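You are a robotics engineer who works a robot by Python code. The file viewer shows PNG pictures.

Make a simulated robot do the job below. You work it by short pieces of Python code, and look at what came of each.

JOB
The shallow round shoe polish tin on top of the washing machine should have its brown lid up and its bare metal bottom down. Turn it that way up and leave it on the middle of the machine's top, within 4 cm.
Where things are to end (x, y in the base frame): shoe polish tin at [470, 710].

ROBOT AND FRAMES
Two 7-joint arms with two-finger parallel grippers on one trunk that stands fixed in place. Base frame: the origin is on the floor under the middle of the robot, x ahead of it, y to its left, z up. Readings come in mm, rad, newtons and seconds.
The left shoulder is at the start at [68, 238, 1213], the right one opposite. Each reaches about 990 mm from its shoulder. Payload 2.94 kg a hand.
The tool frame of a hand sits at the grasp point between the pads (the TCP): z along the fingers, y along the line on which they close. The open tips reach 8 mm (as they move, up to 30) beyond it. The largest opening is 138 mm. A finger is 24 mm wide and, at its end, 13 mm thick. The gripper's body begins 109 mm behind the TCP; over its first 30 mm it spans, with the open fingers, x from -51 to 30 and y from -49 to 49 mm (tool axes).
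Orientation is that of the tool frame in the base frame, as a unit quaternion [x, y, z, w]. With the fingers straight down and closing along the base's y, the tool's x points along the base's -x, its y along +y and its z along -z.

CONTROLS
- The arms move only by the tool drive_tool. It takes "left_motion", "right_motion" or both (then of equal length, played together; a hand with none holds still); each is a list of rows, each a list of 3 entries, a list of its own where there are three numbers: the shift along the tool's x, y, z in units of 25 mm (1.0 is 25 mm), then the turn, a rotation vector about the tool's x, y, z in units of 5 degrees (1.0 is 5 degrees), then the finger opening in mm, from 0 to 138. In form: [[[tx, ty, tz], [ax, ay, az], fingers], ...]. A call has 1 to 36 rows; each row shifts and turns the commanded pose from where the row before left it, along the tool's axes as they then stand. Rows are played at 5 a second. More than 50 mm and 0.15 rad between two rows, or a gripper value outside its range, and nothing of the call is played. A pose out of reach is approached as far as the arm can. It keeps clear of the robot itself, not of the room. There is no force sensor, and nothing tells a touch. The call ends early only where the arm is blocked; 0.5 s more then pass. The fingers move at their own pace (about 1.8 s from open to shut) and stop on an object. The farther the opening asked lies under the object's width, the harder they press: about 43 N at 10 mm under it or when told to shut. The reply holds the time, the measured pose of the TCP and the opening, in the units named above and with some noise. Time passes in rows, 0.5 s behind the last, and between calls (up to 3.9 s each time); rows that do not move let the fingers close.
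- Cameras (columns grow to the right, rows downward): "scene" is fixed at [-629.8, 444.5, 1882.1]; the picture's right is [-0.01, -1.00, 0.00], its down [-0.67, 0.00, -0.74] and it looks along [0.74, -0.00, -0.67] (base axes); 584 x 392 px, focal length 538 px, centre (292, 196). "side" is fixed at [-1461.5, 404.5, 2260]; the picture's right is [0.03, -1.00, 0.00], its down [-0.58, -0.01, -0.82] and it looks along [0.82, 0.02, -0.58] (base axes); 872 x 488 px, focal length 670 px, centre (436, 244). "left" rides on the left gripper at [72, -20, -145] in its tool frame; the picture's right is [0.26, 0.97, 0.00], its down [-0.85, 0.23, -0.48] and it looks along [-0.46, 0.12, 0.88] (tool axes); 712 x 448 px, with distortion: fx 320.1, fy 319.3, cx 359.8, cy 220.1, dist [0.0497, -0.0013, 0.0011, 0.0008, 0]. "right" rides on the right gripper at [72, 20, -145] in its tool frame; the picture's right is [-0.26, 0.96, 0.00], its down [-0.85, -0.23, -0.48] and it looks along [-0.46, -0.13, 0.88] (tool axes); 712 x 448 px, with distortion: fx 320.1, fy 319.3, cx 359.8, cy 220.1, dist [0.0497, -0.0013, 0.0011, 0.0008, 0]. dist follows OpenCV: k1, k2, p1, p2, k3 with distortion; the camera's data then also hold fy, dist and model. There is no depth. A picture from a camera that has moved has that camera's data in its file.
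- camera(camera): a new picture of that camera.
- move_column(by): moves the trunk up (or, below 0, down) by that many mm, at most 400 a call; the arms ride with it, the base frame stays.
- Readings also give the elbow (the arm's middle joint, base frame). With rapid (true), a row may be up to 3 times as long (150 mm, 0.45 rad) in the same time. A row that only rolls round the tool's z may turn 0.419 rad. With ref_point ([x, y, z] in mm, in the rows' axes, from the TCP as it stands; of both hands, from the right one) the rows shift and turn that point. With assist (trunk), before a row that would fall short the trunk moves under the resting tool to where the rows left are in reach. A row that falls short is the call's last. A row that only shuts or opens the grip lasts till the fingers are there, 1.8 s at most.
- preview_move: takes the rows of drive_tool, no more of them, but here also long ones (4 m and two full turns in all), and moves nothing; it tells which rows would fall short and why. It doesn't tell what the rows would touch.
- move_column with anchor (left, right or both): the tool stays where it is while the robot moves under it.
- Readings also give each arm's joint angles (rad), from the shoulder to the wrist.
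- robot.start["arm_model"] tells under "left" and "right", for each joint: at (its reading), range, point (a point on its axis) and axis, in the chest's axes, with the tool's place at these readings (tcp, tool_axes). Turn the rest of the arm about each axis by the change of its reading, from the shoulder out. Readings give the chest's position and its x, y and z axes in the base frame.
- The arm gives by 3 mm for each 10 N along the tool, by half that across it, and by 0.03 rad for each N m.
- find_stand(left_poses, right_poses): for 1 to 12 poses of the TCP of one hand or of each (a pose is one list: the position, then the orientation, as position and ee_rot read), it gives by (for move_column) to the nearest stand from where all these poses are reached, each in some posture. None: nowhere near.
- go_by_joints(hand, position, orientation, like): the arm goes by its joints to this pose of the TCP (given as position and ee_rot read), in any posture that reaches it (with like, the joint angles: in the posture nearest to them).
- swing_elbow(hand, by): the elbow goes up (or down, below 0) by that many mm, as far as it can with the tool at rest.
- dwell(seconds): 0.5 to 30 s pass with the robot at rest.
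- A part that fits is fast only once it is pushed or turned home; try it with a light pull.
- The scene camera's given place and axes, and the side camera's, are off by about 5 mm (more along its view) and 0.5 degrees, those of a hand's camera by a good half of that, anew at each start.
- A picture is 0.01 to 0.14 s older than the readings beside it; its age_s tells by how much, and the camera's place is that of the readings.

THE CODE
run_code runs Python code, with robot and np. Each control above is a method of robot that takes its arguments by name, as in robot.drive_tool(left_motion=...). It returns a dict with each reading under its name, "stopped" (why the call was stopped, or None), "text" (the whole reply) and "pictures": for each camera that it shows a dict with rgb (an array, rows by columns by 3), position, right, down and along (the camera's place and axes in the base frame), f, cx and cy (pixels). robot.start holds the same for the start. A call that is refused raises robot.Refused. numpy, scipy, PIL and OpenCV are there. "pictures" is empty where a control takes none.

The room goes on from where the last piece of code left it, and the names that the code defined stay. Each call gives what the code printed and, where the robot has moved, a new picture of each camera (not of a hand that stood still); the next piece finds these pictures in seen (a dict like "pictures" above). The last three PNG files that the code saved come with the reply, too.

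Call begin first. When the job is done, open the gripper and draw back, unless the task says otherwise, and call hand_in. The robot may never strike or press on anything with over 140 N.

Request:
begin()

```text
The code runs in /workdir/runs/start0.
time_s: 0.0
left_position: [206.8, 656.4, 1197.5]
left_ee_rot: [0.0, 1.0, 0.0, 0.0]
left_opening: 138.0
left_joint angles: [2.431, 0.663, 1.478, 1.934, 0.759, 1.405, 1.023]
left_elbow: [310.3, 315.2, 1487.2]
right_position: [509.4, 14.7, 1141.7]
right_ee_rot: [0.0, 1.0, 0.001, -0.002]
right_opening: 137.8
right_joint angles: [1.97, 0.717, -1.346, 1.452, -1.18, 1.672, -1.967]
right_elbow: [410.8, -315.3, 1351.4]
trunk travel left (down, up): [-350.0, 384.0]
chest position: [30.7, 0.2, 1178.7]
chest axes: [[0.9963, -0.0004, -0.0854], [0.0004, 1.0, -0.0003], [0.0854, 0.0002, 0.9963]]
at 0 s; pictures: scene, right, left, side
```

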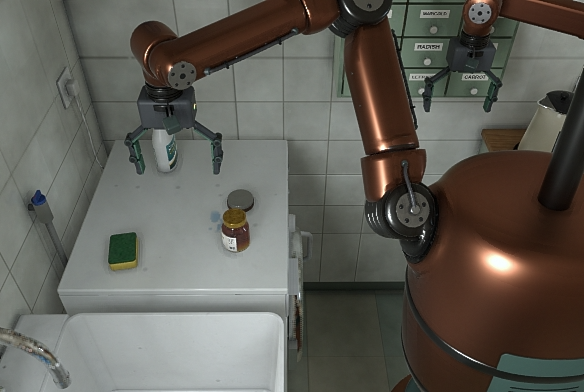

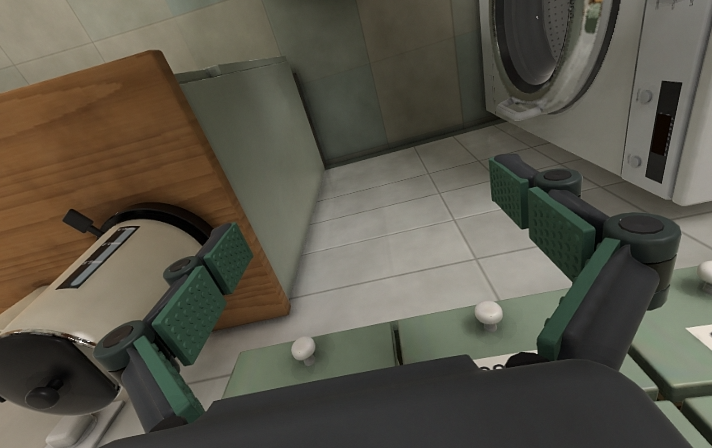

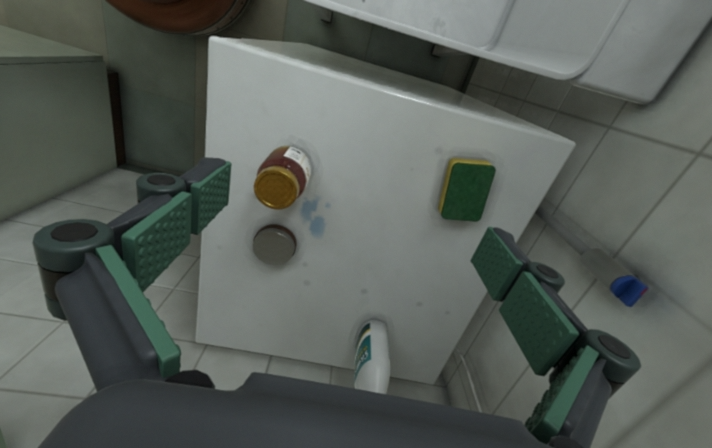

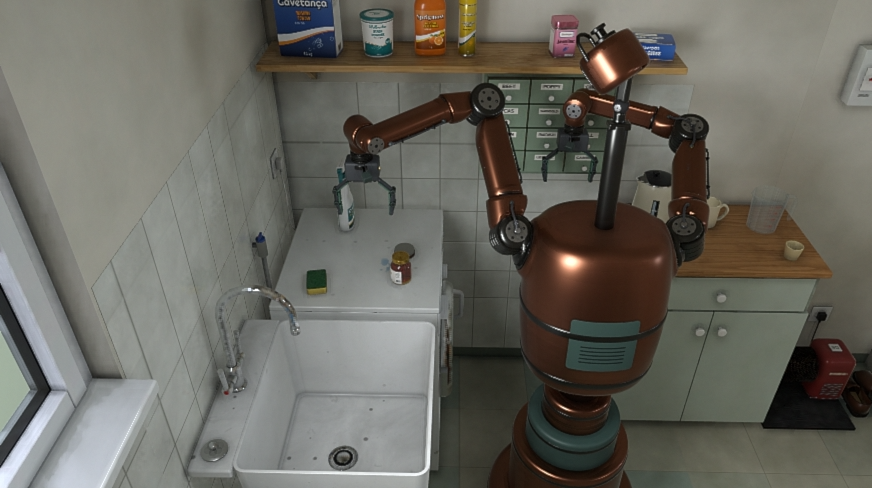

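```python
import numpy as np, cv2
from PIL import Image
from scipy.spatial.transform import Rotation as R
S=robot.start
print(S.keys())
for k,p in S['pictures'].items():
    print(k,{a:(b if a!='rgb' else b.shape) for a,b in p.items()})
print(S['arm_model'])
def crop(p,box,scale,name):
    im=Image.fromarray(p['rgb']).crop(box); im=im.resize((im.width*scale,im.height*scale),Image.BICUBIC); im.save(name)
crop(S['pictures']['scene'],(190,170,300,270),8,'a.png')
crop(S['pictures']['left'],(220,130,350,280),6,'b.png')
crop(S['pictures']['side'],(360,220,460,300),8,'c.png')
```

```text
dict_keys(['stopped', 'text', 'time_s', 'left_position', 'left_ee_rot', 'left_opening', 'left_joint angles', 'left_elbow', 'right_position', 'right_ee_rot', 'right_opening', 'right_joint angles', 'right_elbow', 'trunk travel left (down, up)', 'chest position', 'chest axes', 'pictures', 'arm_model'])
scene {'position': array([-629.8,  444.5, 1882.1]), 'right': array([-0.0055, -1.    ,  0.    ]), 'down': array([-0.6748,  0.0037, -0.738 ]), 'along': array([ 0.738 , -0.0041, -0.6748]), 'f': 538.5, 'cx': 292.0, 'cy': 196.0, 'age_s': 0.103, 'rgb': (392, 584, 3)}
right {'position': array([ 438.5,   34.9, 1286.9]), 'right': array([2.617e-01, 9.651e-01, 3.000e-04]), 'down': array([ 0.8501, -0.2306,  0.4734]), 'along': array([ 0.457 , -0.1237, -0.8809]), 'f': 320.1, 'cx': 359.8, 'cy': 220.1, 'fy': 319.3, 'dist': array([ 0.0497, -0.0013,  0.0011,  0.0008,  0.    ]), 'model': 'radial', 'age_s': 0.119, 'rgb': (448, 712, 3)}
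left {'position': array([ 134.9,  636. , 1342.2]), 'right': array([-2.615e-01,  9.652e-01, -2.000e-04]), 'down': array([0.8487, 0.23  , 0.4762]), 'along': array([ 0.4597,  0.1243, -0.8793]), 'f': 320.1, 'cx': 359.8, 'cy': 220.1, 'fy': 319.3, 'dist': array([ 0.0497, -0.0013,  0.0011,  0.0008,  0.    ]), 'model': 'radial', 'age_s': 0.127, 'rgb': (448, 712, 3)}
side {'position': array([-1461.5,   404.5,  2260. ]), 'right': array([ 0.026 , -0.9997,  0.    ]), 'down': array([-0.5757, -0.015 , -0.8175]), 'along': array([ 0.8172,  0.0213, -0.5759]), 'f': 670.4, 'cx': 436.0, 'cy': 244.0, 'age_s': 0.126, 'rgb': (488, 872, 3)}
{'left': {'at': [2.43124, 0.66323, 1.47847, 1.93435, 0.75939, 1.40586, 1.02276], 'range': [[-1.15192, 2.96706], [-0.40143, 2.56563], [-2.56563, 2.56563], [0.03491, 2.51327], [-2.86234, 2.86234], [-2.00713, 2.00713], [-3.00197, 3.00197]], 'point': [[19.6, 174.6, 0.1], [33.9, 237.2, 36.8], [102.3, 251.8, 124.7], [252.5, 315.9, 332.1], [212.1, 423.6, 333.3], [150.9, 655.7, 289.5], [155.6, 655.7, 234.7]], 'axis': [[0.0001, -0.9553, -0.2958], [-0.7583, -0.1929, 0.6227], [-0.6093, -0.1298, -0.7822], [-0.7338, -0.2817, 0.6183], [0.4976, -0.8424, 0.2068], [-0.8506, -0.5206, -0.0736], [-0.0856, -0.0009, 0.9963]], 'slides': [False, False, False, False, False, False, False], 'tcp': [172.9, 655.9, 33.5], 'tool_axes': [[-0.9963, 0.0004, -0.0856], [0.0004, 1.0, 0.001], [0.0856, 0.0009, -0.9963]]}, 'right': {'at': [1.971, 0.71698, -1.3453, 1.45176, -1.18054, 1.67203, -1.96716], 'range': [[-1.15192, 2.96706], [-0.40143, 2.56563], [-2.56563, 2.56563], [0.03491, 2.51327], [-2.86234, 2.86234], [-2.00713, 2.00713], [-3.00197, 3.00197]], 'point': [[19.6, -175.3, 0.0], [39.7, -240.2, 29.0], [134.3, -271.9, 80.7], [363.7, -315.4, 203.9], [430.6, -226.4, 232.9], [458.4, 14.5, 259.5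], [463.0, 14.6, 204.7]], 'axis': [[-0.0001, -0.9554, 0.2953], [0.3899, -0.2719, -0.8798], [0.8419, -0.2818, 0.4602], [-0.4634, 0.0593, 0.8842], [0.3744, 0.9174, 0.1347], [-0.9191, 0.3865, -0.0774], [0.0846, 0.0016, -0.9964]], 'slides': [False, False, False, False, False, False, False], 'tcp': [480.1, 14.9, 3.5], 'tool_axes': [[-0.9964, 0.0005, -0.0846], [0.0003, 1.0, 0.0016], [0.0846, 0.0016, -0.9964]]}}
at 0 s; pictures: a.png, b.png, c.png
```

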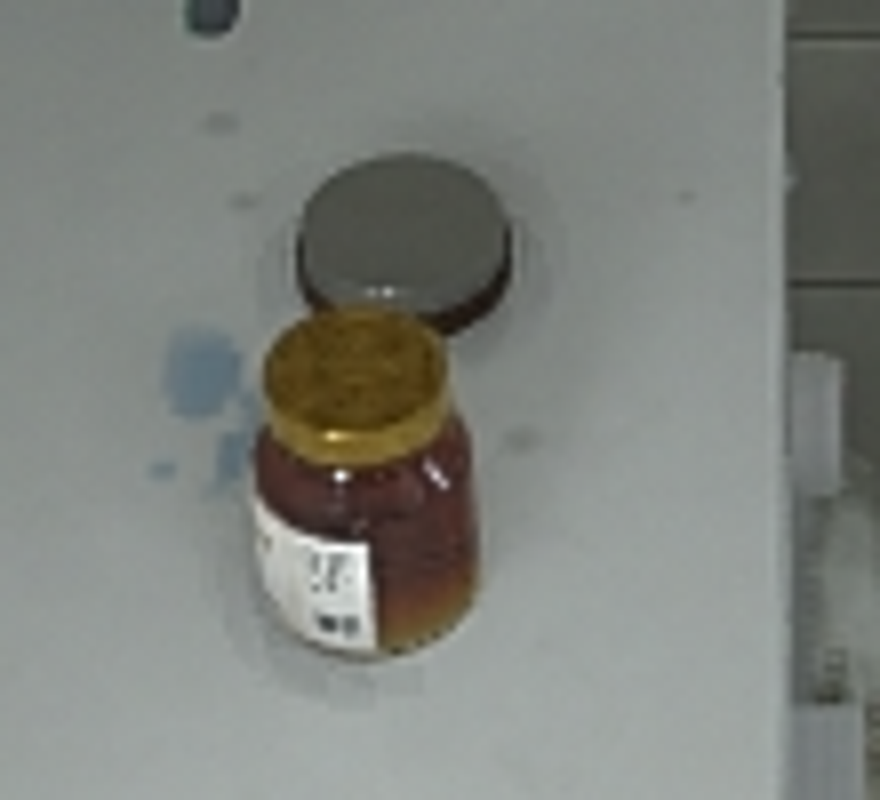

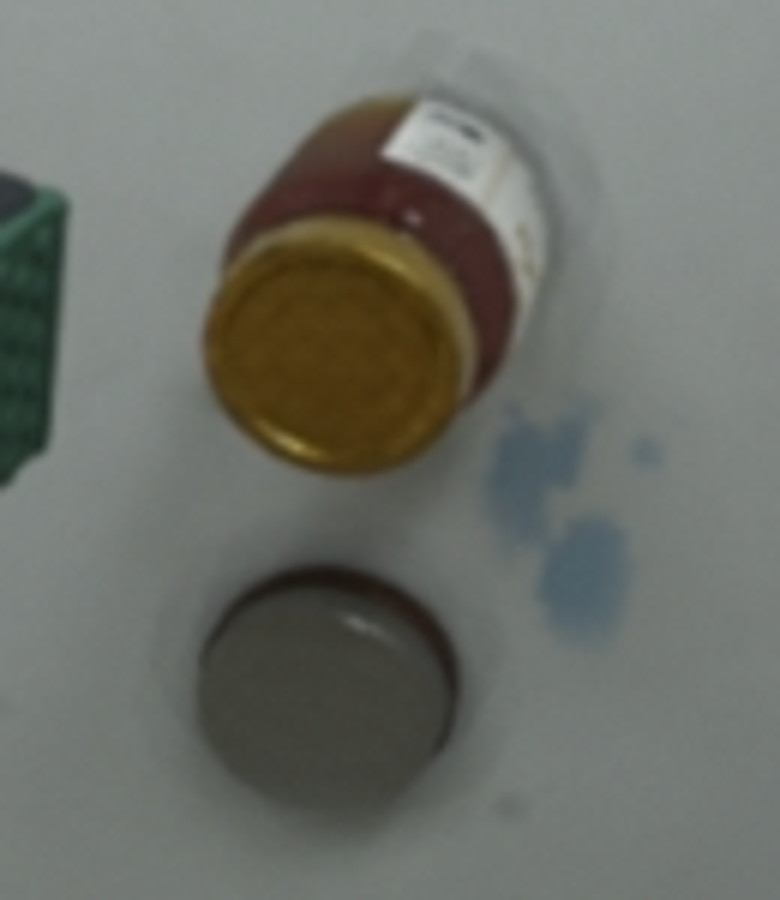

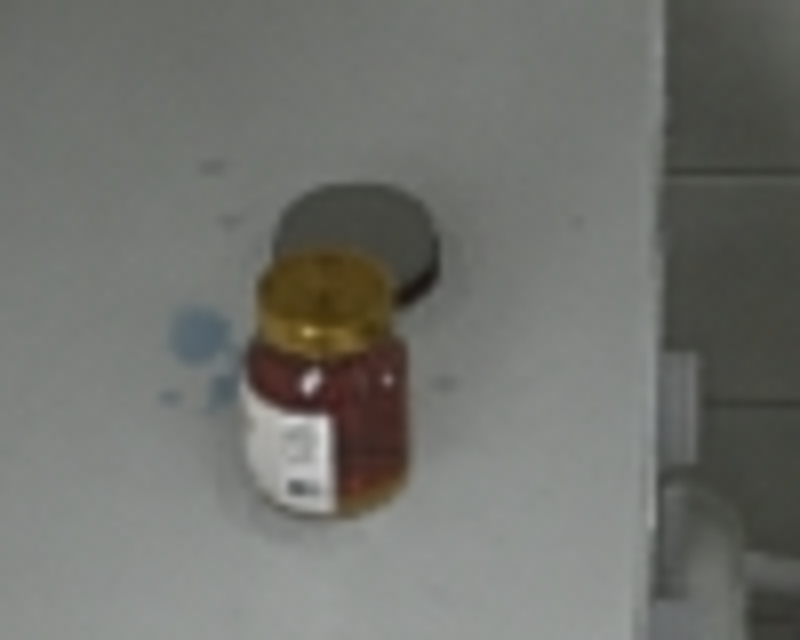

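```python
def ray(p,u,v):
    if 'dist' in p:
        K=np.array([[p['f'],0,p['cx']],[0,p['fy'],p['cy']],[0,0,1.]])
        x,y=cv2.undistortPoints(np.array([[[u,v]]],float),K,np.array(p['dist'],float))[0,0]
    else:
        x=(u-p['cx'])/p['f'];y=(v-p['cy'])/p['f']
    d=x*np.array(p['right'])+y*np.array(p['down'])+np.array(p['along'])
    return np.array(p['position'],float),d/np.linalg.norm(d)
def tri(obs):
    A=np.zeros((3,3));b=np.zeros(3);rs=[]
    for p,u,v in obs:
        o,d=ray(p,u,v);M=np.eye(3)-np.outer(d,d);A+=M;b+=M@o;rs.append((o,M))
    X=np.linalg.solve(A,b)
    return X.round(1),[round(float(np.linalg.norm(M@(X-o))),1) for o,M in rs]
def onz(p,u,v,z):
    o,d=ray(p,u,v);return (o+d*(z-o[2])/d[2]).round(1)
def proj(p,X):
    X=np.atleast_2d(X)-np.array(p['position']);x=X@p['right'];y=X@p['down'];z=X@p['along']
    x=x/z;y=y/z
    if 'dist' in p:
        k1,k2,p1,p2,k3=p['dist'];r2=x*x+y*y;s=1+k1*r2+k2*r2*r2
        x,y=x*s+2*p1*x*y+p2*(r2+2*x*x),y*s+p1*(r2+2*y*y)+2*p2*x*y
    return np.c_[p['cx']+p['f']*x,p['cy']+p.get('fy',p['f'])*y]
P=S['pictures'];sc,le,si=P['scene'],P['left'],P['side']
print('tin top',tri([(sc,190+404/8,170+234/8),(le,220+324/6,130+700/6),(si,360+357/8,220+238/8)]))
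print('jar top',tri([(sc,190+354/8,170+370/8),(le,220+333/6,130+355/6),(si,360+326/8,220+290/8)]))
print('stain',tri([(sc,190+203/8,170+372/8),(le,220+585/6,130+580/6),(si,360+198/8,220+335/8)]))
print('spot',tri([(sc,190+520/8,170+438/8),(si,360+443/8,220+382/8)]))
print('spot2',tri([(sc,190+242/8,170+201/8),(le,220+510/6,130+805/6),(si,360+230/8,220+220/8)]))
print('corner',tri([(sc,58,291),(le,576,143),(si,270,308)]))
print('corner',tri([(sc,287,291),(le,209,38),(si,440,311)]))
print('corner',tri([(sc,288,141),(le,196,342),(si,442,210)]))
print('sponge',tri([(sc,123,248),(le,467,192),(si,316,279)]))
```

```text
tin top (array([467.7, 573.1, 872.1]), [8.7, 2.7, 7.0])
jar top (array([321.3, 573.8, 950.4]), [8.8, 2.9, 6.4])
stain (array([419.5, 639.3, 853.1]), [9.0, 3.6, 5.9])
spot (array([352.6, 528.5, 882.3]), [6.7, 6.7])
spot2 (array([500.2, 632.6, 858.3]), [9.4, 3.7, 6.7])
corner (array([176.3, 992.5, 842.2]), [9.5, 2.5, 8.1])
corner (array([179.5, 441.7, 837.2]), [11.4, 4.1, 7.6])
corner (array([766.6, 444.4, 851.1]), [7.2, 3.0, 5.8])
sponge (array([284. , 854.7, 876.8]), [9.0, 4.0, 5.4])
at 0 s; pictures: none, as the robot has not moved
```

```python
st=dict(S)
def upd(r):
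    for k,v in r.items():
        if k not in('pictures','text'): st[k]=v
    return r
def pose(h): return np.array(st[h+'_position'],float),R.from_quat(st[h+'_ee_rot'])
def Rm(z,x):
    z=np.array(z,float);z/=np.linalg.norm(z);x=np.array(x,float);x-=z*(x@z);x/=np.linalg.norm(x)
    return R.from_matrix(np.c_[x,np.cross(z,x),z])
DOWN=Rm([0,0,-1],[-1,0,0])
def rows_to(p0,R0,p1,R1,op,step=25,astep=0.1,n=None):
    p1=np.array(p1,float);rv=(R0.inv()*R1).as_rotvec()
    if n is None: n=max(1,int(np.ceil(max(np.linalg.norm(p1-p0)/step,np.linalg.norm(rv)/astep))))
    rows=[];Rk=R0
    for k in range(n):
        t=Rk.inv().apply((p1-p0)/n)
        rows.append([list(map(float,t/25)),list(map(float,np.degrees(rv/n)/5)),float(op)])
        Rk=Rk*R.from_rotvec(rv/n)
    return rows
grip={'left':138,'right':138}
def show(r=None,h='left'):
    p,Rr=pose(h);M=Rr.as_matrix()
    print(h,'t',st['time_s'],'pos',p,'z',M[:,2].round(3),'x',M[:,0].round(3),'open',st[h+'_opening'],'stopped',st['stopped'])
    print('   q',st[h+'_joint angles'],'elbow',st[h+'_elbow'],'chest',st['chest position'])
def move(h,p1,R1=None,op=None,step=25,astep=0.1,preview=False):
    p0,R0=pose(h)
    if R1 is None:R1=R0
    if op is None: op=grip[h]
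    rows=rows_to(p0,R0,p1,R1,op,step,astep)
    if preview:
        r=robot.preview_move(**{h+'_motion':rows});print(r['text']);return r
    assert len(rows)<=36,len(rows)
    grip[h]=op
    r=upd(robot.drive_tool(**{h+'_motion':rows}));show(r,h);return r
print('bottle base',onz(sc,167,168,850),onz(si,347,228,850),onz(le,374,330,850))
print('bottle top',[ (x,onz(si,341,168,x)) for x in (1040,1060,1080)])
print('drawer knob',tri([(sc,427,60),(si,516,146)]))
for u,v in[(257,66),(687,70),(487,78),(490,173)]:
    o,d=ray(si,u,v);print((u,v),[(o+d*(x-o[0])/d[0]).round() for x in(560,620,680,790)])
move('left',[455,575,1040],DOWN,preview=True)
```

```text
bottle base [626. 814. 850.] [635.5 795.7 850. ] [642.  804.5 850. ]
bottle top [(1040, array([ 757.2,  820.2, 1040. ])), (1060, array([ 720.8,  813.4, 1060. ])), (1080, array([ 684.4,  806.6, 1080. ]))]
drawer knob (array([ 105.5,  237.6, 1477.7]), [7.6, 7.6])
(257, 66) [array([ 560., 1018., 1507.]), array([ 620., 1036., 1484.]), array([ 680., 1054., 1462.]), array([ 790., 1088., 1421.])]
(687, 70) [array([ 560., -318., 1507.]), array([ 620., -340., 1485.]), array([ 680., -361., 1462.]), array([ 790., -401., 1421.])]
(487, 78) [array([ 560.,  297., 1475.]), array([ 620.,  294., 1452.]), array([ 680.,  291., 1428.]), array([ 790.,  285., 1386.])]
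(490, 173) [array([ 560.,  272., 1136.]), array([ 620.,  268., 1103.]), array([ 680.,  264., 1070.]), array([ 790.,  257., 1008.])]
every row is in reach
at 0 s; pictures: scene, side
```

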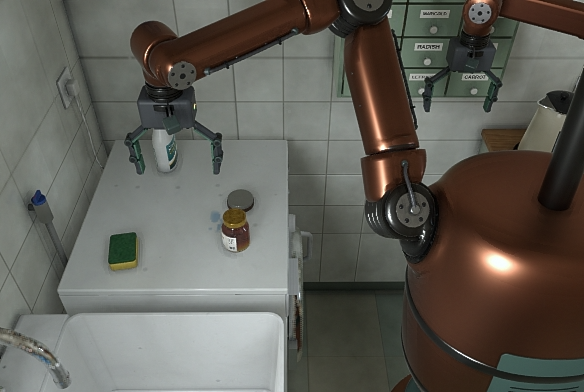

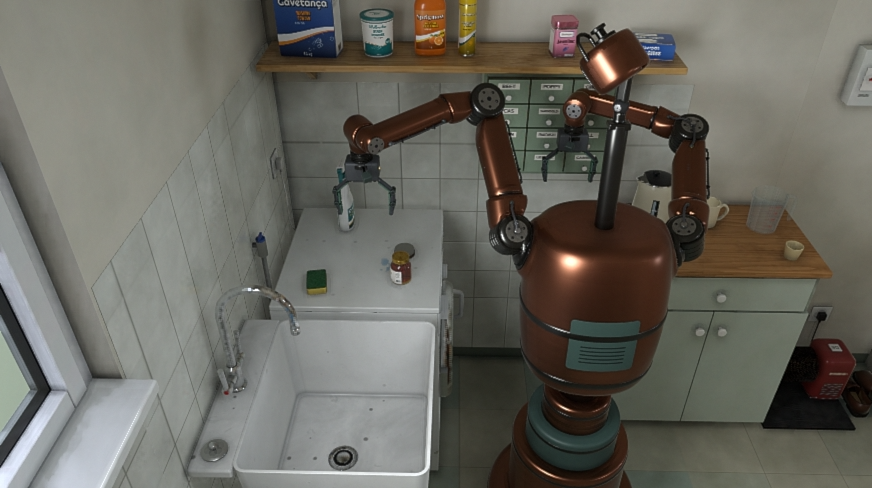

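```python
pics0=P
r=move('left',[455,575,1040],DOWN)
pA=robot.camera(camera='left')['pictures']['left']
Image.fromarray(pA['rgb']).resize((1424,896),Image.BICUBIC).save('a.png')
```

```text
left t 3.4 pos [ 457.6  577.4 1040. ] z [-0.002  0.    -1.   ] x [-1.     0.002  0.002] open 138.0 stopped None
   q [2.149, 0.361, 2.011, 1.911, 1.143, 1.3, 1.44] elbow [407.0, 230.5, 1379.7] chest [31.0, -0.1, 1178.7]
at 3 s; pictures: scene, left, side, a.png
```

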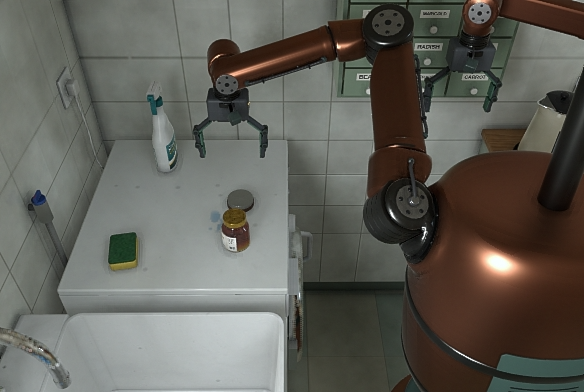

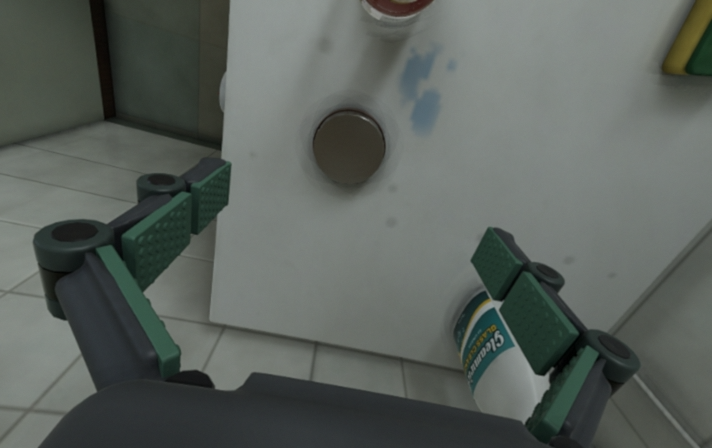

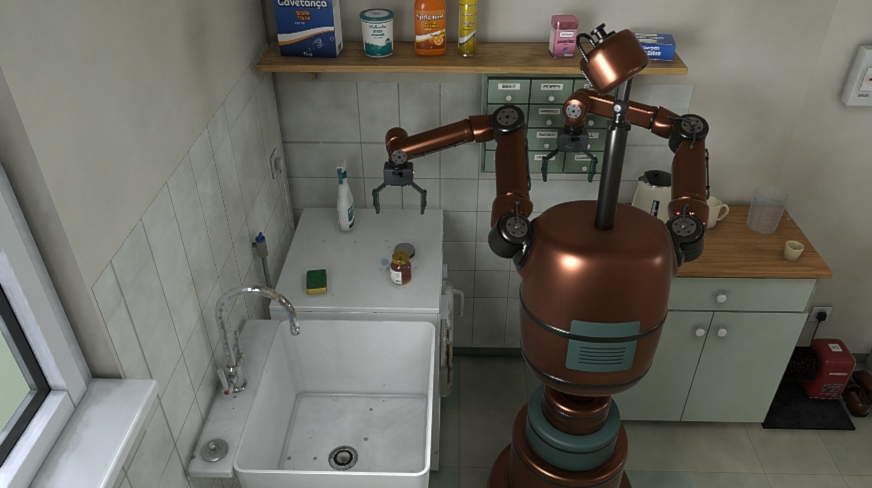

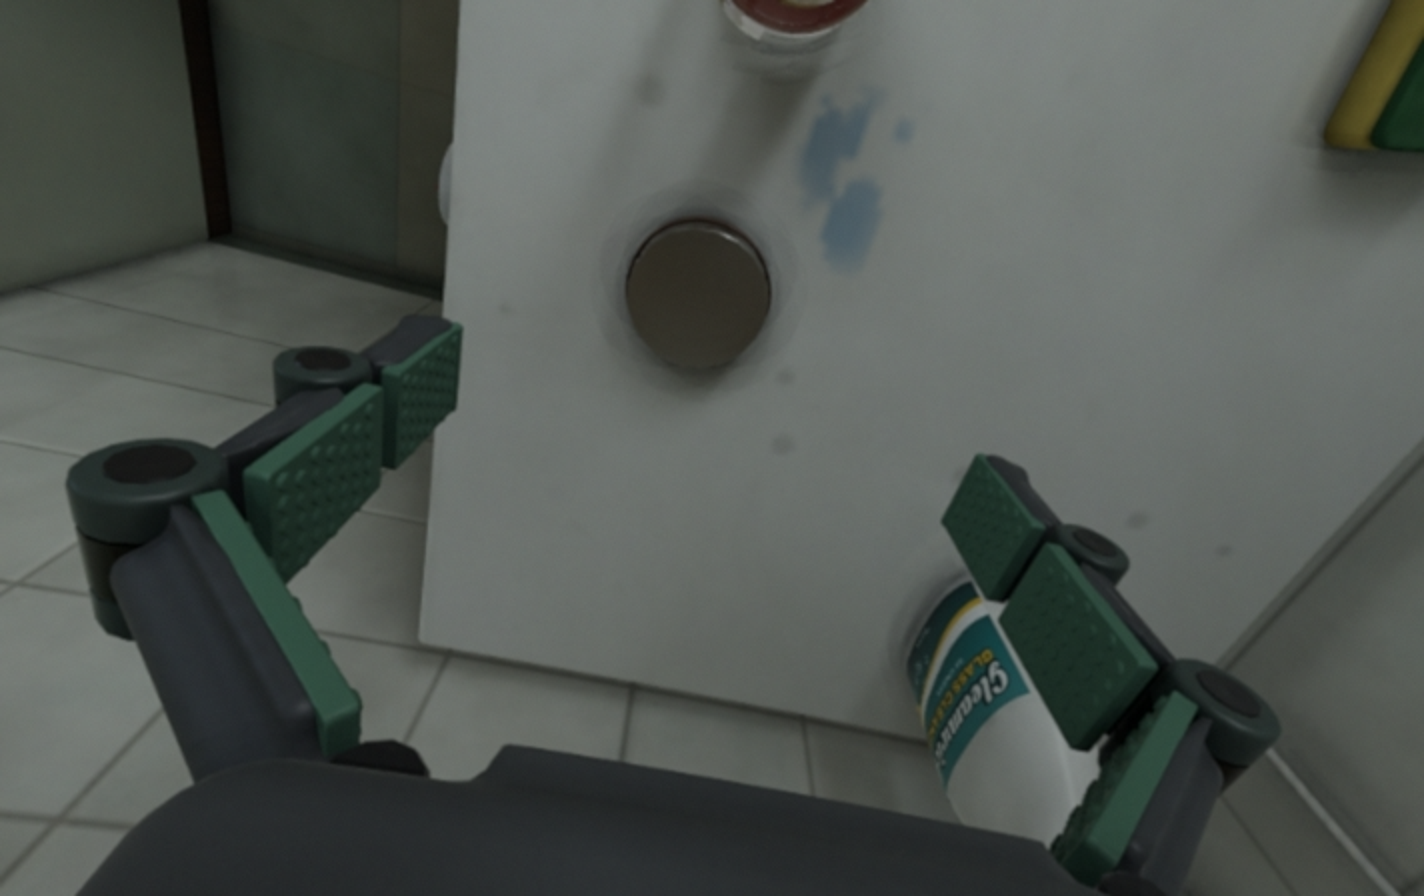

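```python
print('tin top',tri([(le,220+324/6,130+700/6),(pA,698/2,298/2)]))
print('stain dot',tri([(le,220+646/6,130+452/6),(pA,903/2,130/2)]))
print('stain',tri([(le,220+585/6,130+580/6),(pA,850/2,224/2)]))
print('spot2',tri([(le,220+510/6,130+805/6),(pA,785/2,376/2)]))
print('spot3',tri([(le,307,283),(pA,783/2,444/2)]))
print('corner',tri([(le,196,342),(pA,419/2,640/2)]))
for u,v in[(462,10),(452,160),(443,300),(430,520)]: print('edge',onz(pA,u/2,v/2,850))
print([onz(pA,u/2,v/2,870) for u,v in[(627,290),(770,290),(698,224),(698,371)]])
def setgrip(h,op,n=1):
    grip[h]=op
    r=upd(robot.drive_tool(**{h+'_motion':[[[0,0,0],[0,0,0],op]]*n}));show(r,h);return r
G={138:pA}
for op in (100,72):
    setgrip('left',op,2)
    G[op]=robot.camera(camera='left')['pictures']['left']
Image.fromarray(G[100]['rgb']).resize((1424,896),Image.BICUBIC).save('a.png')
Image.fromarray(G[72]['rgb']).resize((1424,896),Image.BICUBIC).save('b.png')
```

```text
tin top (array([474. , 570.9, 867.2]), [0.4, 0.4])
stain dot (array([377.5, 644.4, 851.8]), [0.8, 0.8])
stain (array([422.8, 636. , 851.9]), [1.0, 1.0])
spot2 (array([509.1, 630. , 851.3]), [0.7, 0.7])
spot3 (array([550. , 641.9, 853.9]), [1.0, 1.0])
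corner (array([739.5, 452.4, 875.4]), [0.9, 0.9])
edge [384.9 443.3 850. ]
edge [445.5 442.3 850. ]
edge [515.5 442.  850. ]
edge [661.8 443.5 850. ]
[array([478.4, 535.5, 870. ]), array([459.8, 603.9, 870. ]), array([438.8, 561.7, 870. ]), array([511. , 580.1, 870. ])]
left t 4.5 pos [ 457.3  577.7 1039.7] z [-0.002  0.    -1.   ] x [-1.     0.002  0.002] open 100.1 stopped None
   q [2.147, 0.361, 2.011, 1.909, 1.145, 1.3, 1.44] elbow [407.0, 230.5, 1379.7] chest [31.2, 0.1, 1178.7]
left t 5.5 pos [ 456.4  578.  1039.6] z [-0.002  0.    -1.   ] x [-1.     0.002  0.002] open 71.8 stopped None
   q [2.147, 0.361, 2.011, 1.911, 1.145, 1.3, 1.438] elbow [406.9, 232.7, 1376.2] chest [31.1, 0.1, 1178.7]
at 6 s; pictures: scene, left, side, a.png, b.png
```

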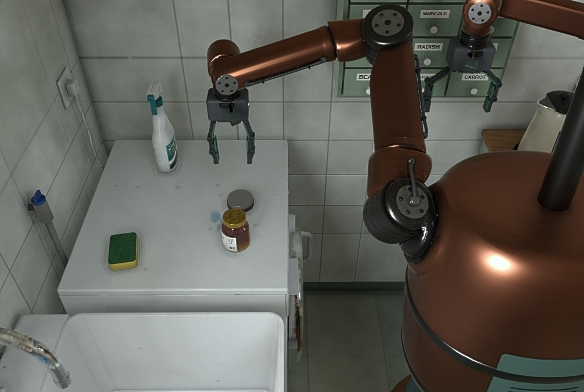

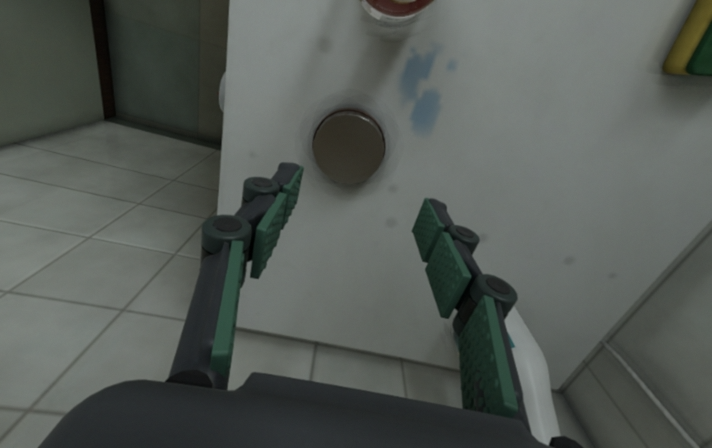

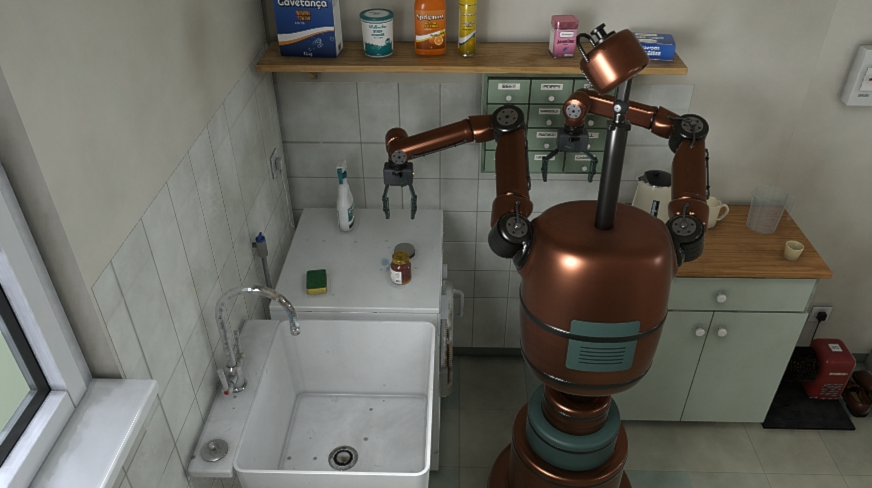

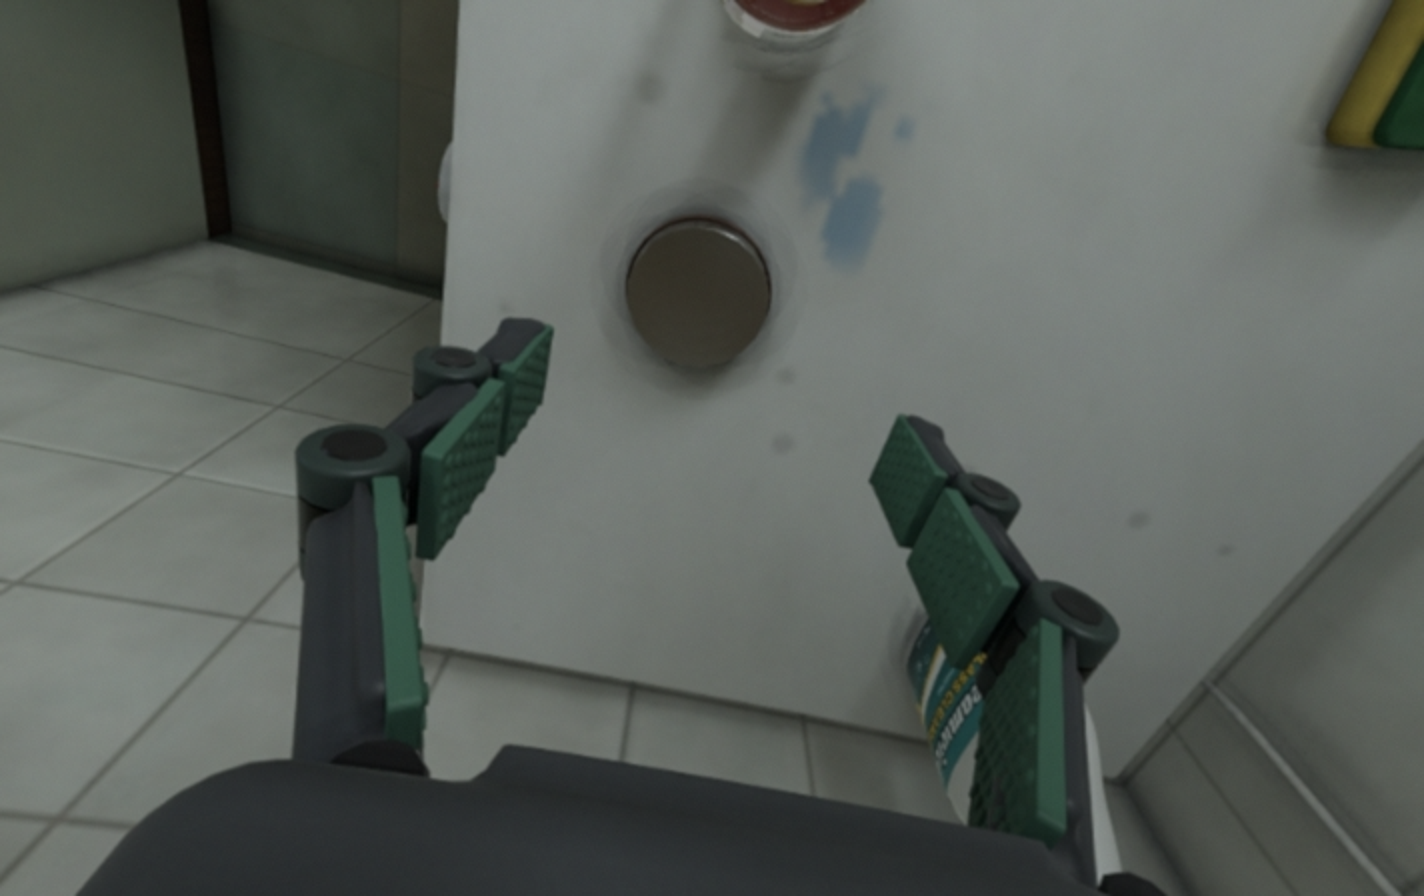

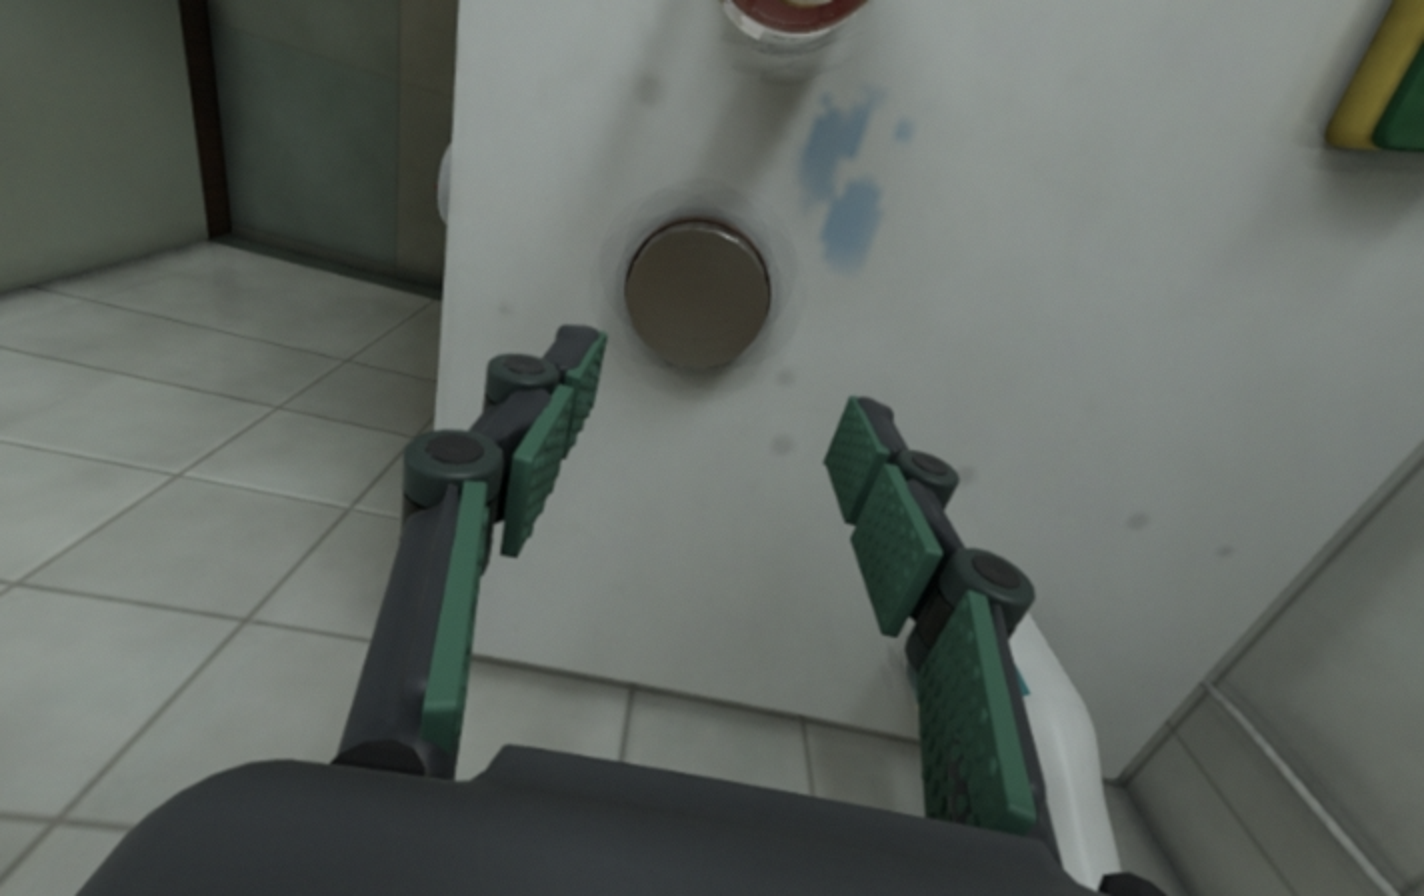

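```python
def toolcam(p,h='left'):
    p0,R0=pose(h);q=dict(p);q['position']=R0.inv().apply(p['position']-p0)
    for k in('right','down','along'):q[k]=R0.inv().apply(p[k])
    return q
TC=toolcam(G[72]);print(TC['position'],TC['along'])
def sym(a,b):
    o1,d1=ray(TC,a[0]/2,a[1]/2);o2,d2=ray(TC,b[0]/2,b[1]/2);m=np.array([1,-1,1]);o2=o2*m;d2=d2*m
    A=np.zeros((3,3));bb=np.zeros(3)
    for o,d in((o1,d1),(o2,d2)):
        M=np.eye(3)-np.outer(d,d);A+=M;bb+=M@o
    X=np.linalg.solve(A,bb);return X.round(1),round(np.linalg.norm(M@(X-o2)),1)
print('138 tip near',sym((461,325),(978,456)),'tip far',sym((457,406),(943,519)),'kn1',sym((322,359),(1092,544)),'kn2',sym((149,464),(1226,693)))
print('100 tip near',sym((552,328),(900,416)),'tip far',sym((543,400),(870,481)),'kn1',sym((452,357),(987,489)),'kn2',sym((355,445),(1075,604)))
print('72 tip near',sym((606,335),(851,398)),'tip far',sym((594,402),(825,461)),'kn1',sym((523,366),(927,465)),'kn2',sym((454,450),(995,571)))
H1=Rm([0,1,0],[0,0,1]);H2=Rm([0,1,0],[0,0,-1])
def pq(p,Rr): return list(map(float,p))+list(map(float,Rr.as_quat()))
print(robot.find_stand(left_poses=[pq([500,485,864],H1),pq([500,485,864],H2),pq([500,400,864],H1),pq([500,400,864],H2),pq([500,485,980],H1),pq([470,710,880],DOWN)])['text'])
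```

```text
[  72.1521119   -21.04405211 -146.95594789] [-0.45951076  0.12491751  0.87938249]
138 tip near (array([  7.6, -68.2,   3.1]), np.float64(0.3)) tip far (array([-13.3, -67. ,   1.4]), np.float64(0.0)) kn1 (array([  7.8, -82.6, -29.9]), np.float64(0.4)) kn2 (array([  8. , -83.6, -69.8]), np.float64(0.2))
100 tip near (array([  7.7, -49.4,  16.5]), np.float64(0.0)) tip far (array([-13.7, -48.7,  15.3]), np.float64(0.5)) kn1 (array([  7.1, -64.1, -14.1]), np.float64(0.3)) kn2 (array([  8.1, -64.5, -55.2]), np.float64(0.1))
72 tip near (array([  7.5, -35.8,  21.7]), np.float64(0.1)) tip far (array([-13.6, -35.5,  21. ]), np.float64(0.5)) kn1 (array([  7. , -50.1,  -9.2]), np.float64(0.1)) kn2 (array([  7.8, -50.9, -50.1]), np.float64(0.1))
by: -100.0
at 6 s; pictures: scene, side
```

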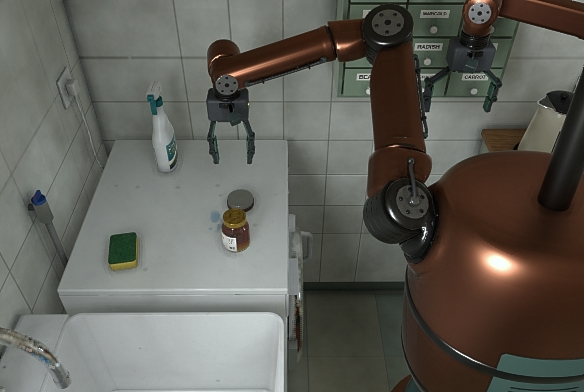

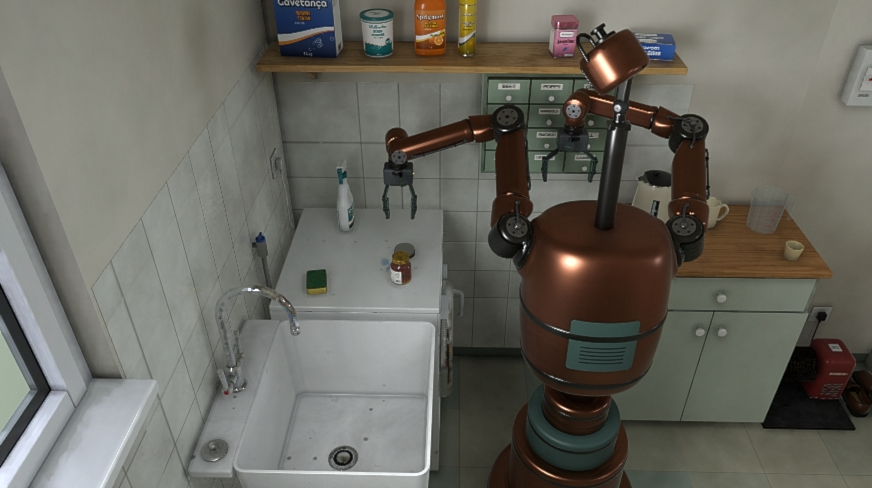

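```python
from scipy.optimize import least_squares
AM=S['arm_model']
def fk(h,q,chest=None,axes=None,allpts=False):
    m=AM[h];Rr=np.eye(3);t=np.zeros(3);pts=[]
    for i in range(7):
        a=np.array(m['axis'][i]);p=np.array(m['point'][i]);pts.append(Rr@p+t)
        Ri=R.from_rotvec(a/np.linalg.norm(a)*(q[i]-m['at'][i])).as_matrix()
        t=Rr@(p-Ri@p)+t;Rr=Rr@Ri
    tcp=Rr@np.array(m['tcp'])+t;T=Rr@np.array(m['tool_axes']).T
    C=np.array(st['chest axes'] if axes is None else axes).T;c=np.array(st['chest position'] if chest is None else chest)
    if allpts: return np.array([C@p+c for p in pts+[tcp]])
    return C@tcp+c,R.from_matrix(C@T)
print(fk('left',st['left_joint angles'])[0],st['left_position'])
def ik(h,p,Rr,q0,chest=None,w=0.0):
    lo,hi=np.array(AM[h]['range']).T
    def f(q):
        a,b=fk(h,q,chest);return np.r_[(a-p)/100,(b.inv()*Rr).as_rotvec()*3,w*(q-q0)]
    s=least_squares(f,np.clip(q0,lo+.06,hi-.06),bounds=(lo+.05,hi-.05));return s.x,np.linalg.norm(s.fun[:6])
rng=np.random.default_rng(0);lo,hi=np.array(AM['left']['range']).T
for dz in(0,-150):
  for az in(0,20,35):
    a=np.radians(az);Hh=Rm([np.sin(a),np.cos(a),0],[0,0,1]);ch=np.array(st['chest position'])+[0,0,dz]
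    print('dz',dz,'az',az);n=0
    for k in range(14):
        q,e=ik('left',np.array([520,475,865.]),Hh,rng.uniform(lo,hi),ch)
        if e<1e-3 and n<5:
            n+=1;pts=fk('left',q,ch,allpts=True);print('  ',q.round(2),'elb',pts[3].round(),'wr',pts[5].round())
```

```text
[ 455.62983367  577.48305569 1040.89816025] [456.4, 578.0, 1039.6]
dz 0 az 0
   [ 1.6   0.61 -2.36  1.39 -1.97  1.95  2.78] elb [ 438.  336. 1182.] wr [520. 218. 865.]
   [ 0.38 -0.24  0.38  1.38 -1.88 -1.37 -1.56] elb [179. 159. 833.] wr [520. 218. 865.]
   [ 0.34  0.02  0.01  1.36 -1.55 -1.66 -1.6 ] elb [177. 247. 821.] wr [520. 218. 865.]
   [ 0.37  0.3  -0.35  1.38 -1.19 -1.95 -1.54] elb [194. 336. 839.] wr [520. 218. 865.]
   [ 0.37  0.3  -0.36  1.38 -1.18 -1.96 -1.54] elb [194. 337. 839.] wr [520. 218. 865.]
dz 0 az 20
   [ 0.22  0.51 -0.54  1.67 -1.06 -1.8  -1.51] elb [133. 411. 848.] wr [432. 234. 865.]
   [ 1.65  0.61 -2.46  1.68 -2.19  1.9   2.94] elb [ 439.  333. 1199.] wr [432. 234. 865.]
   [ 0.08  0.1  -0.06  2.03  1.77  1.38  1.12] elb [ 82. 284. 804.] wr [432. 234. 865.]
   [ 0.16 -0.34  0.37  1.65 -1.9  -0.89 -1.59] elb [103. 131. 824.] wr [432. 234. 865.]
   [ 1.62  0.66 -2.4   1.69 -2.26  1.96  2.9 ] elb [ 434.  352. 1193.] wr [432. 234. 865.]
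dz 0 az 35
   [ 0.01 -0.33  0.35  1.8  -1.8  -0.56 -1.63] elb [ 53. 136. 818.] wr [373. 265. 865.]
   [ 0.36  0.98 -0.78  2.14  2.44  1.96  1.62] elb [168. 539. 967.] wr [373. 265. 865.]
   [ 0.35  0.98 -0.78  2.14  2.44  1.95  1.61] elb [167. 539. 966.] wr [373. 265. 865.]
   [ 0.38  0.97 -1.08  1.89 -0.68 -1.94 -1.15] elb [169. 533. 959.] wr [373. 265. 865.]
   [ 0.38  0.97 -1.09  1.89 -0.67 -1.95 -1.14] elb [171. 533. 960.] wr [373. 265. 865.]
dz -150 az 0
   [ 0.45  0.28 -0.14  2.04  1.68  1.92  0.78] elb [223. 334. 701.] wr [520. 218. 865.]
   [ 0.52 -0.34  0.34  2.04  1.3   1.25  0.82] elb [213. 115. 711.] wr [520. 218. 865.]
   [ 0.45  0.32 -0.16  2.04  1.7   1.96  0.78] elb [225. 344. 704.] wr [520. 218. 865.]
   [ 0.52 -0.34  0.34  2.04  1.31  1.25  0.82] elb [212. 117. 711.] wr [520. 218. 865.]
   [ 1.97  0.73 -2.48  1.67 -1.86  1.96  2.71] elb [ 415.  339. 1173.] wr [520. 218. 865.]
dz -150 az 20
   [ 0.33  0.61 -0.26  2.3   2.11  1.95  0.89] elb [177. 447. 732.] wr [432. 234. 865.]
   [ 0.28 -0.31  0.28  2.32  1.76  1.    0.59] elb [141. 136. 679.] wr [432. 234. 865.]
   [ 2.    0.8  -2.48  1.97 -2.16  1.94  2.81] elb [ 403.  361. 1188.] wr [432. 234. 865.]
   [ 0.26 -0.23  0.22  2.31  1.78  1.09  0.61] elb [139. 165. 670.] wr [432. 234. 865.]
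   [ 0.26  0.07 -0.04  1.93 -1.38 -1.4  -2.1 ] elb [151. 269. 664.] wr [432. 234. 865.]
dz -150 az 35
   [ 0.12 -0.18  0.31  2.44  2.25  0.92  0.4 ] elb [ 91. 188. 658.] wr [373. 265. 865.]
   [0.1  0.35 0.03 2.44 2.25 1.42 0.74] elb [ 90. 375. 675.] wr [373. 265. 865.]
   [0.09 0.22 0.09 2.44 2.23 1.3  0.66] elb [ 86. 331. 662.] wr [373. 265. 865.]
   [ 0.33  0.97 -0.72  2.18 -0.71 -1.95 -1.59] elb [163. 539. 814.] wr [373. 265. 865.]
   [ 0.34  0.98 -0.72  2.18 -0.71 -1.95 -1.59] elb [163. 540. 815.] wr [373. 265. 865.]
at 6 s; pictures: none, as the robot has not moved
```

```python
ri=P['right']
print('counter front-left corner',tri([(ri,160,51),(si,640,276)]), onz(ri,160,51,900))
print('counter back-left',tri([(ri,289,312),(sc,482,130)]))
print('kettle knob',tri([(ri,42,398),(si,656,174)]))
print('drawer knobs',tri([(ri,303,348),(sc,468,93)]),tri([(ri,488,312),(sc,424,93)]))
lo,hi=np.array(AM['right']['range']).T
q0=np.array(st['right_joint angles'])
for dz in(0,-100):
  for az in(0,20):
   for sx in(1,-1):
    a=np.radians(az);Hh=Rm([np.sin(a),np.cos(a),0],[0,0,sx]);ch=np.array(st['chest position'])+[0,0,dz]
    print('dz',dz,'az',az,'sx',sx);n=0
    for k in range(8):
        q,e=ik('right',np.array([490,500,930.]),Hh,q0+rng.normal(0,.5,7)*(k>0),ch)
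        if e<1e-3 and n<3:
            n+=1;pts=fk('right',q,ch,allpts=True);print('  ',q.round(2),'elb',pts[3].round(),'wr',pts[5].round())
```

```text
counter front-left corner (array([ 381.1, -231.1,  828.5]), [22.4, 22.4]) [ 390.3 -168.3  900. ]
counter back-left (array([ 804.8, -187.9,  860.1]), [6.4, 6.4])
kettle knob (array([ 641.3, -319.8, 1094. ]), [1.4, 1.4])
drawer knobs (array([ 619.7,  -46.3, 1115.4]), [12.4, 12.4]) (array([ 631.8,   80.9, 1105.6]), [1.1, 1.1])
dz 0 az 0 sx 1
   [ 1.12 -0.25 -1.3   0.8   0.07  0.36 -2.3 ] elb [331. -69. 981.] wr [490. 243. 930.]
   [ 1.18 -0.22 -1.4   0.88  0.38  0.33 -2.49] elb [345. -75. 994.] wr [490. 243. 930.]
   [ 1.17 -0.23 -1.38  0.86  0.32  0.33 -2.45] elb [342. -74. 991.] wr [490. 243. 930.]
dz 0 az 0 sx -1
   [ 1.44 -0.2  -1.39  0.71 -2.81 -0.44 -2.17] elb [ 377.  -57. 1074.] wr [490. 243. 930.]
   [ 1.44 -0.2  -1.39  0.71 -2.81 -0.44 -2.17] elb [ 377.  -57. 1074.] wr [490. 243. 930.]
   [ 1.55 -0.22 -1.64  0.63 -2.39 -0.54 -2.32] elb [ 376.  -41. 1097.] wr [490. 243. 930.]
dz 0 az 20 sx 1
   [ 1.06 -0.24 -1.08  0.9  -2.23 -0.08 -0.15] elb [329. -80. 969.] wr [402. 259. 930.]
   [ 1.04 -0.24 -1.03  0.93 -2.47 -0.02  0.04] elb [326. -81. 965.] wr [402. 259. 930.]
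   [ 1.04 -0.24 -1.    0.97 -2.66  0.01  0.21] elb [326. -82. 964.] wr [402. 259. 930.]
dz 0 az 20 sx -1
   [ 1.04 -0.24 -0.99  1.   -2.81  0.04 -2.79] elb [327. -83. 965.] wr [402. 259. 930.]
   [ 1.04 -0.24 -1.    0.96 -2.65  0.01 -2.94] elb [326. -82. 964.] wr [402. 259. 930.]
   [ 1.04 -0.24 -0.99  0.99 -2.78  0.03 -2.81] elb [327. -83. 965.] wr [402. 259. 930.]
dz -100 az 0 sx 1
   [ 1.21 -0.19 -1.17  0.95 -0.35  0.27 -1.84] elb [359. -82. 909.] wr [490. 243. 930.]
   [ 1.28 -0.14 -1.29  1.06  0.15  0.17 -2.21] elb [375. -92. 927.] wr [490. 243. 930.]
   [ 1.24 -0.17 -1.22  0.98 -0.2   0.24 -1.94] elb [365. -86. 915.] wr [490. 243. 930.]
dz -100 az 0 sx -1
   [ 1.64 -0.07 -1.42  0.92 -2.6  -0.32 -2.17] elb [ 408.  -77. 1045.] wr [490. 243. 930.]
   [ 1.73 -0.08 -1.61  0.86 -2.22 -0.43 -2.35] elb [ 404.  -64. 1071.] wr [490. 243. 930.]
   [ 1.59 -0.07 -1.34  0.96 -2.81 -0.26 -2.04] elb [ 408.  -83. 1033.] wr [490. 243. 930.]
dz -100 az 20 sx 1
   [ 1.34 -0.13 -1.4   1.1  -0.9  -0.33 -1.03] elb [382. -89. 943.] wr [402. 259. 930.]
   [ 1.27 -0.15 -1.33  1.1  -0.86 -0.29 -1.17] elb [371. -89. 923.] wr [402. 259. 930.]
   [ 1.29 -0.14 -1.35  1.1  -0.87 -0.3  -1.13] elb [374. -89. 928.] wr [402. 259. 930.]
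dz -100 az 20 sx -1
   [ 1.16 -0.19 -0.92  1.19 -2.79  0.26 -2.71] elb [356. -88. 898.] wr [402. 259. 930.]
   [ 1.16 -0.19 -0.93  1.19 -2.81  0.26 -2.69] elb [357. -88. 900.] wr [402. 259. 930.]
   [ 1.16 -0.19 -0.93  1.19 -2.81  0.26 -2.68] elb [357. -89. 900.] wr [402. 259. 930.]
at 6 s; pictures: none, as the robot has not moved
```

```python
r=move('left',[472,571,925],DOWN,op=105,step=20)
pB=robot.camera(camera='left')['pictures']['left']
Image.fromarray(pB['rgb']).resize((1424,896),Image.BICUBIC).save('a.png')
```

```text
left t 7.3 pos [470.8 566.7 926.6] z [-0.002 -0.002 -1.   ] x [-1.     0.     0.002] open 104.5 stopped None
   q [2.005, 0.339, 2.206, 1.943, 1.349, 1.152, 1.396] elbow [430.7, 236.4, 1318.1] chest [31.2, 0.0, 1178.2]
at 7 s; pictures: scene, left, side, a.png
```

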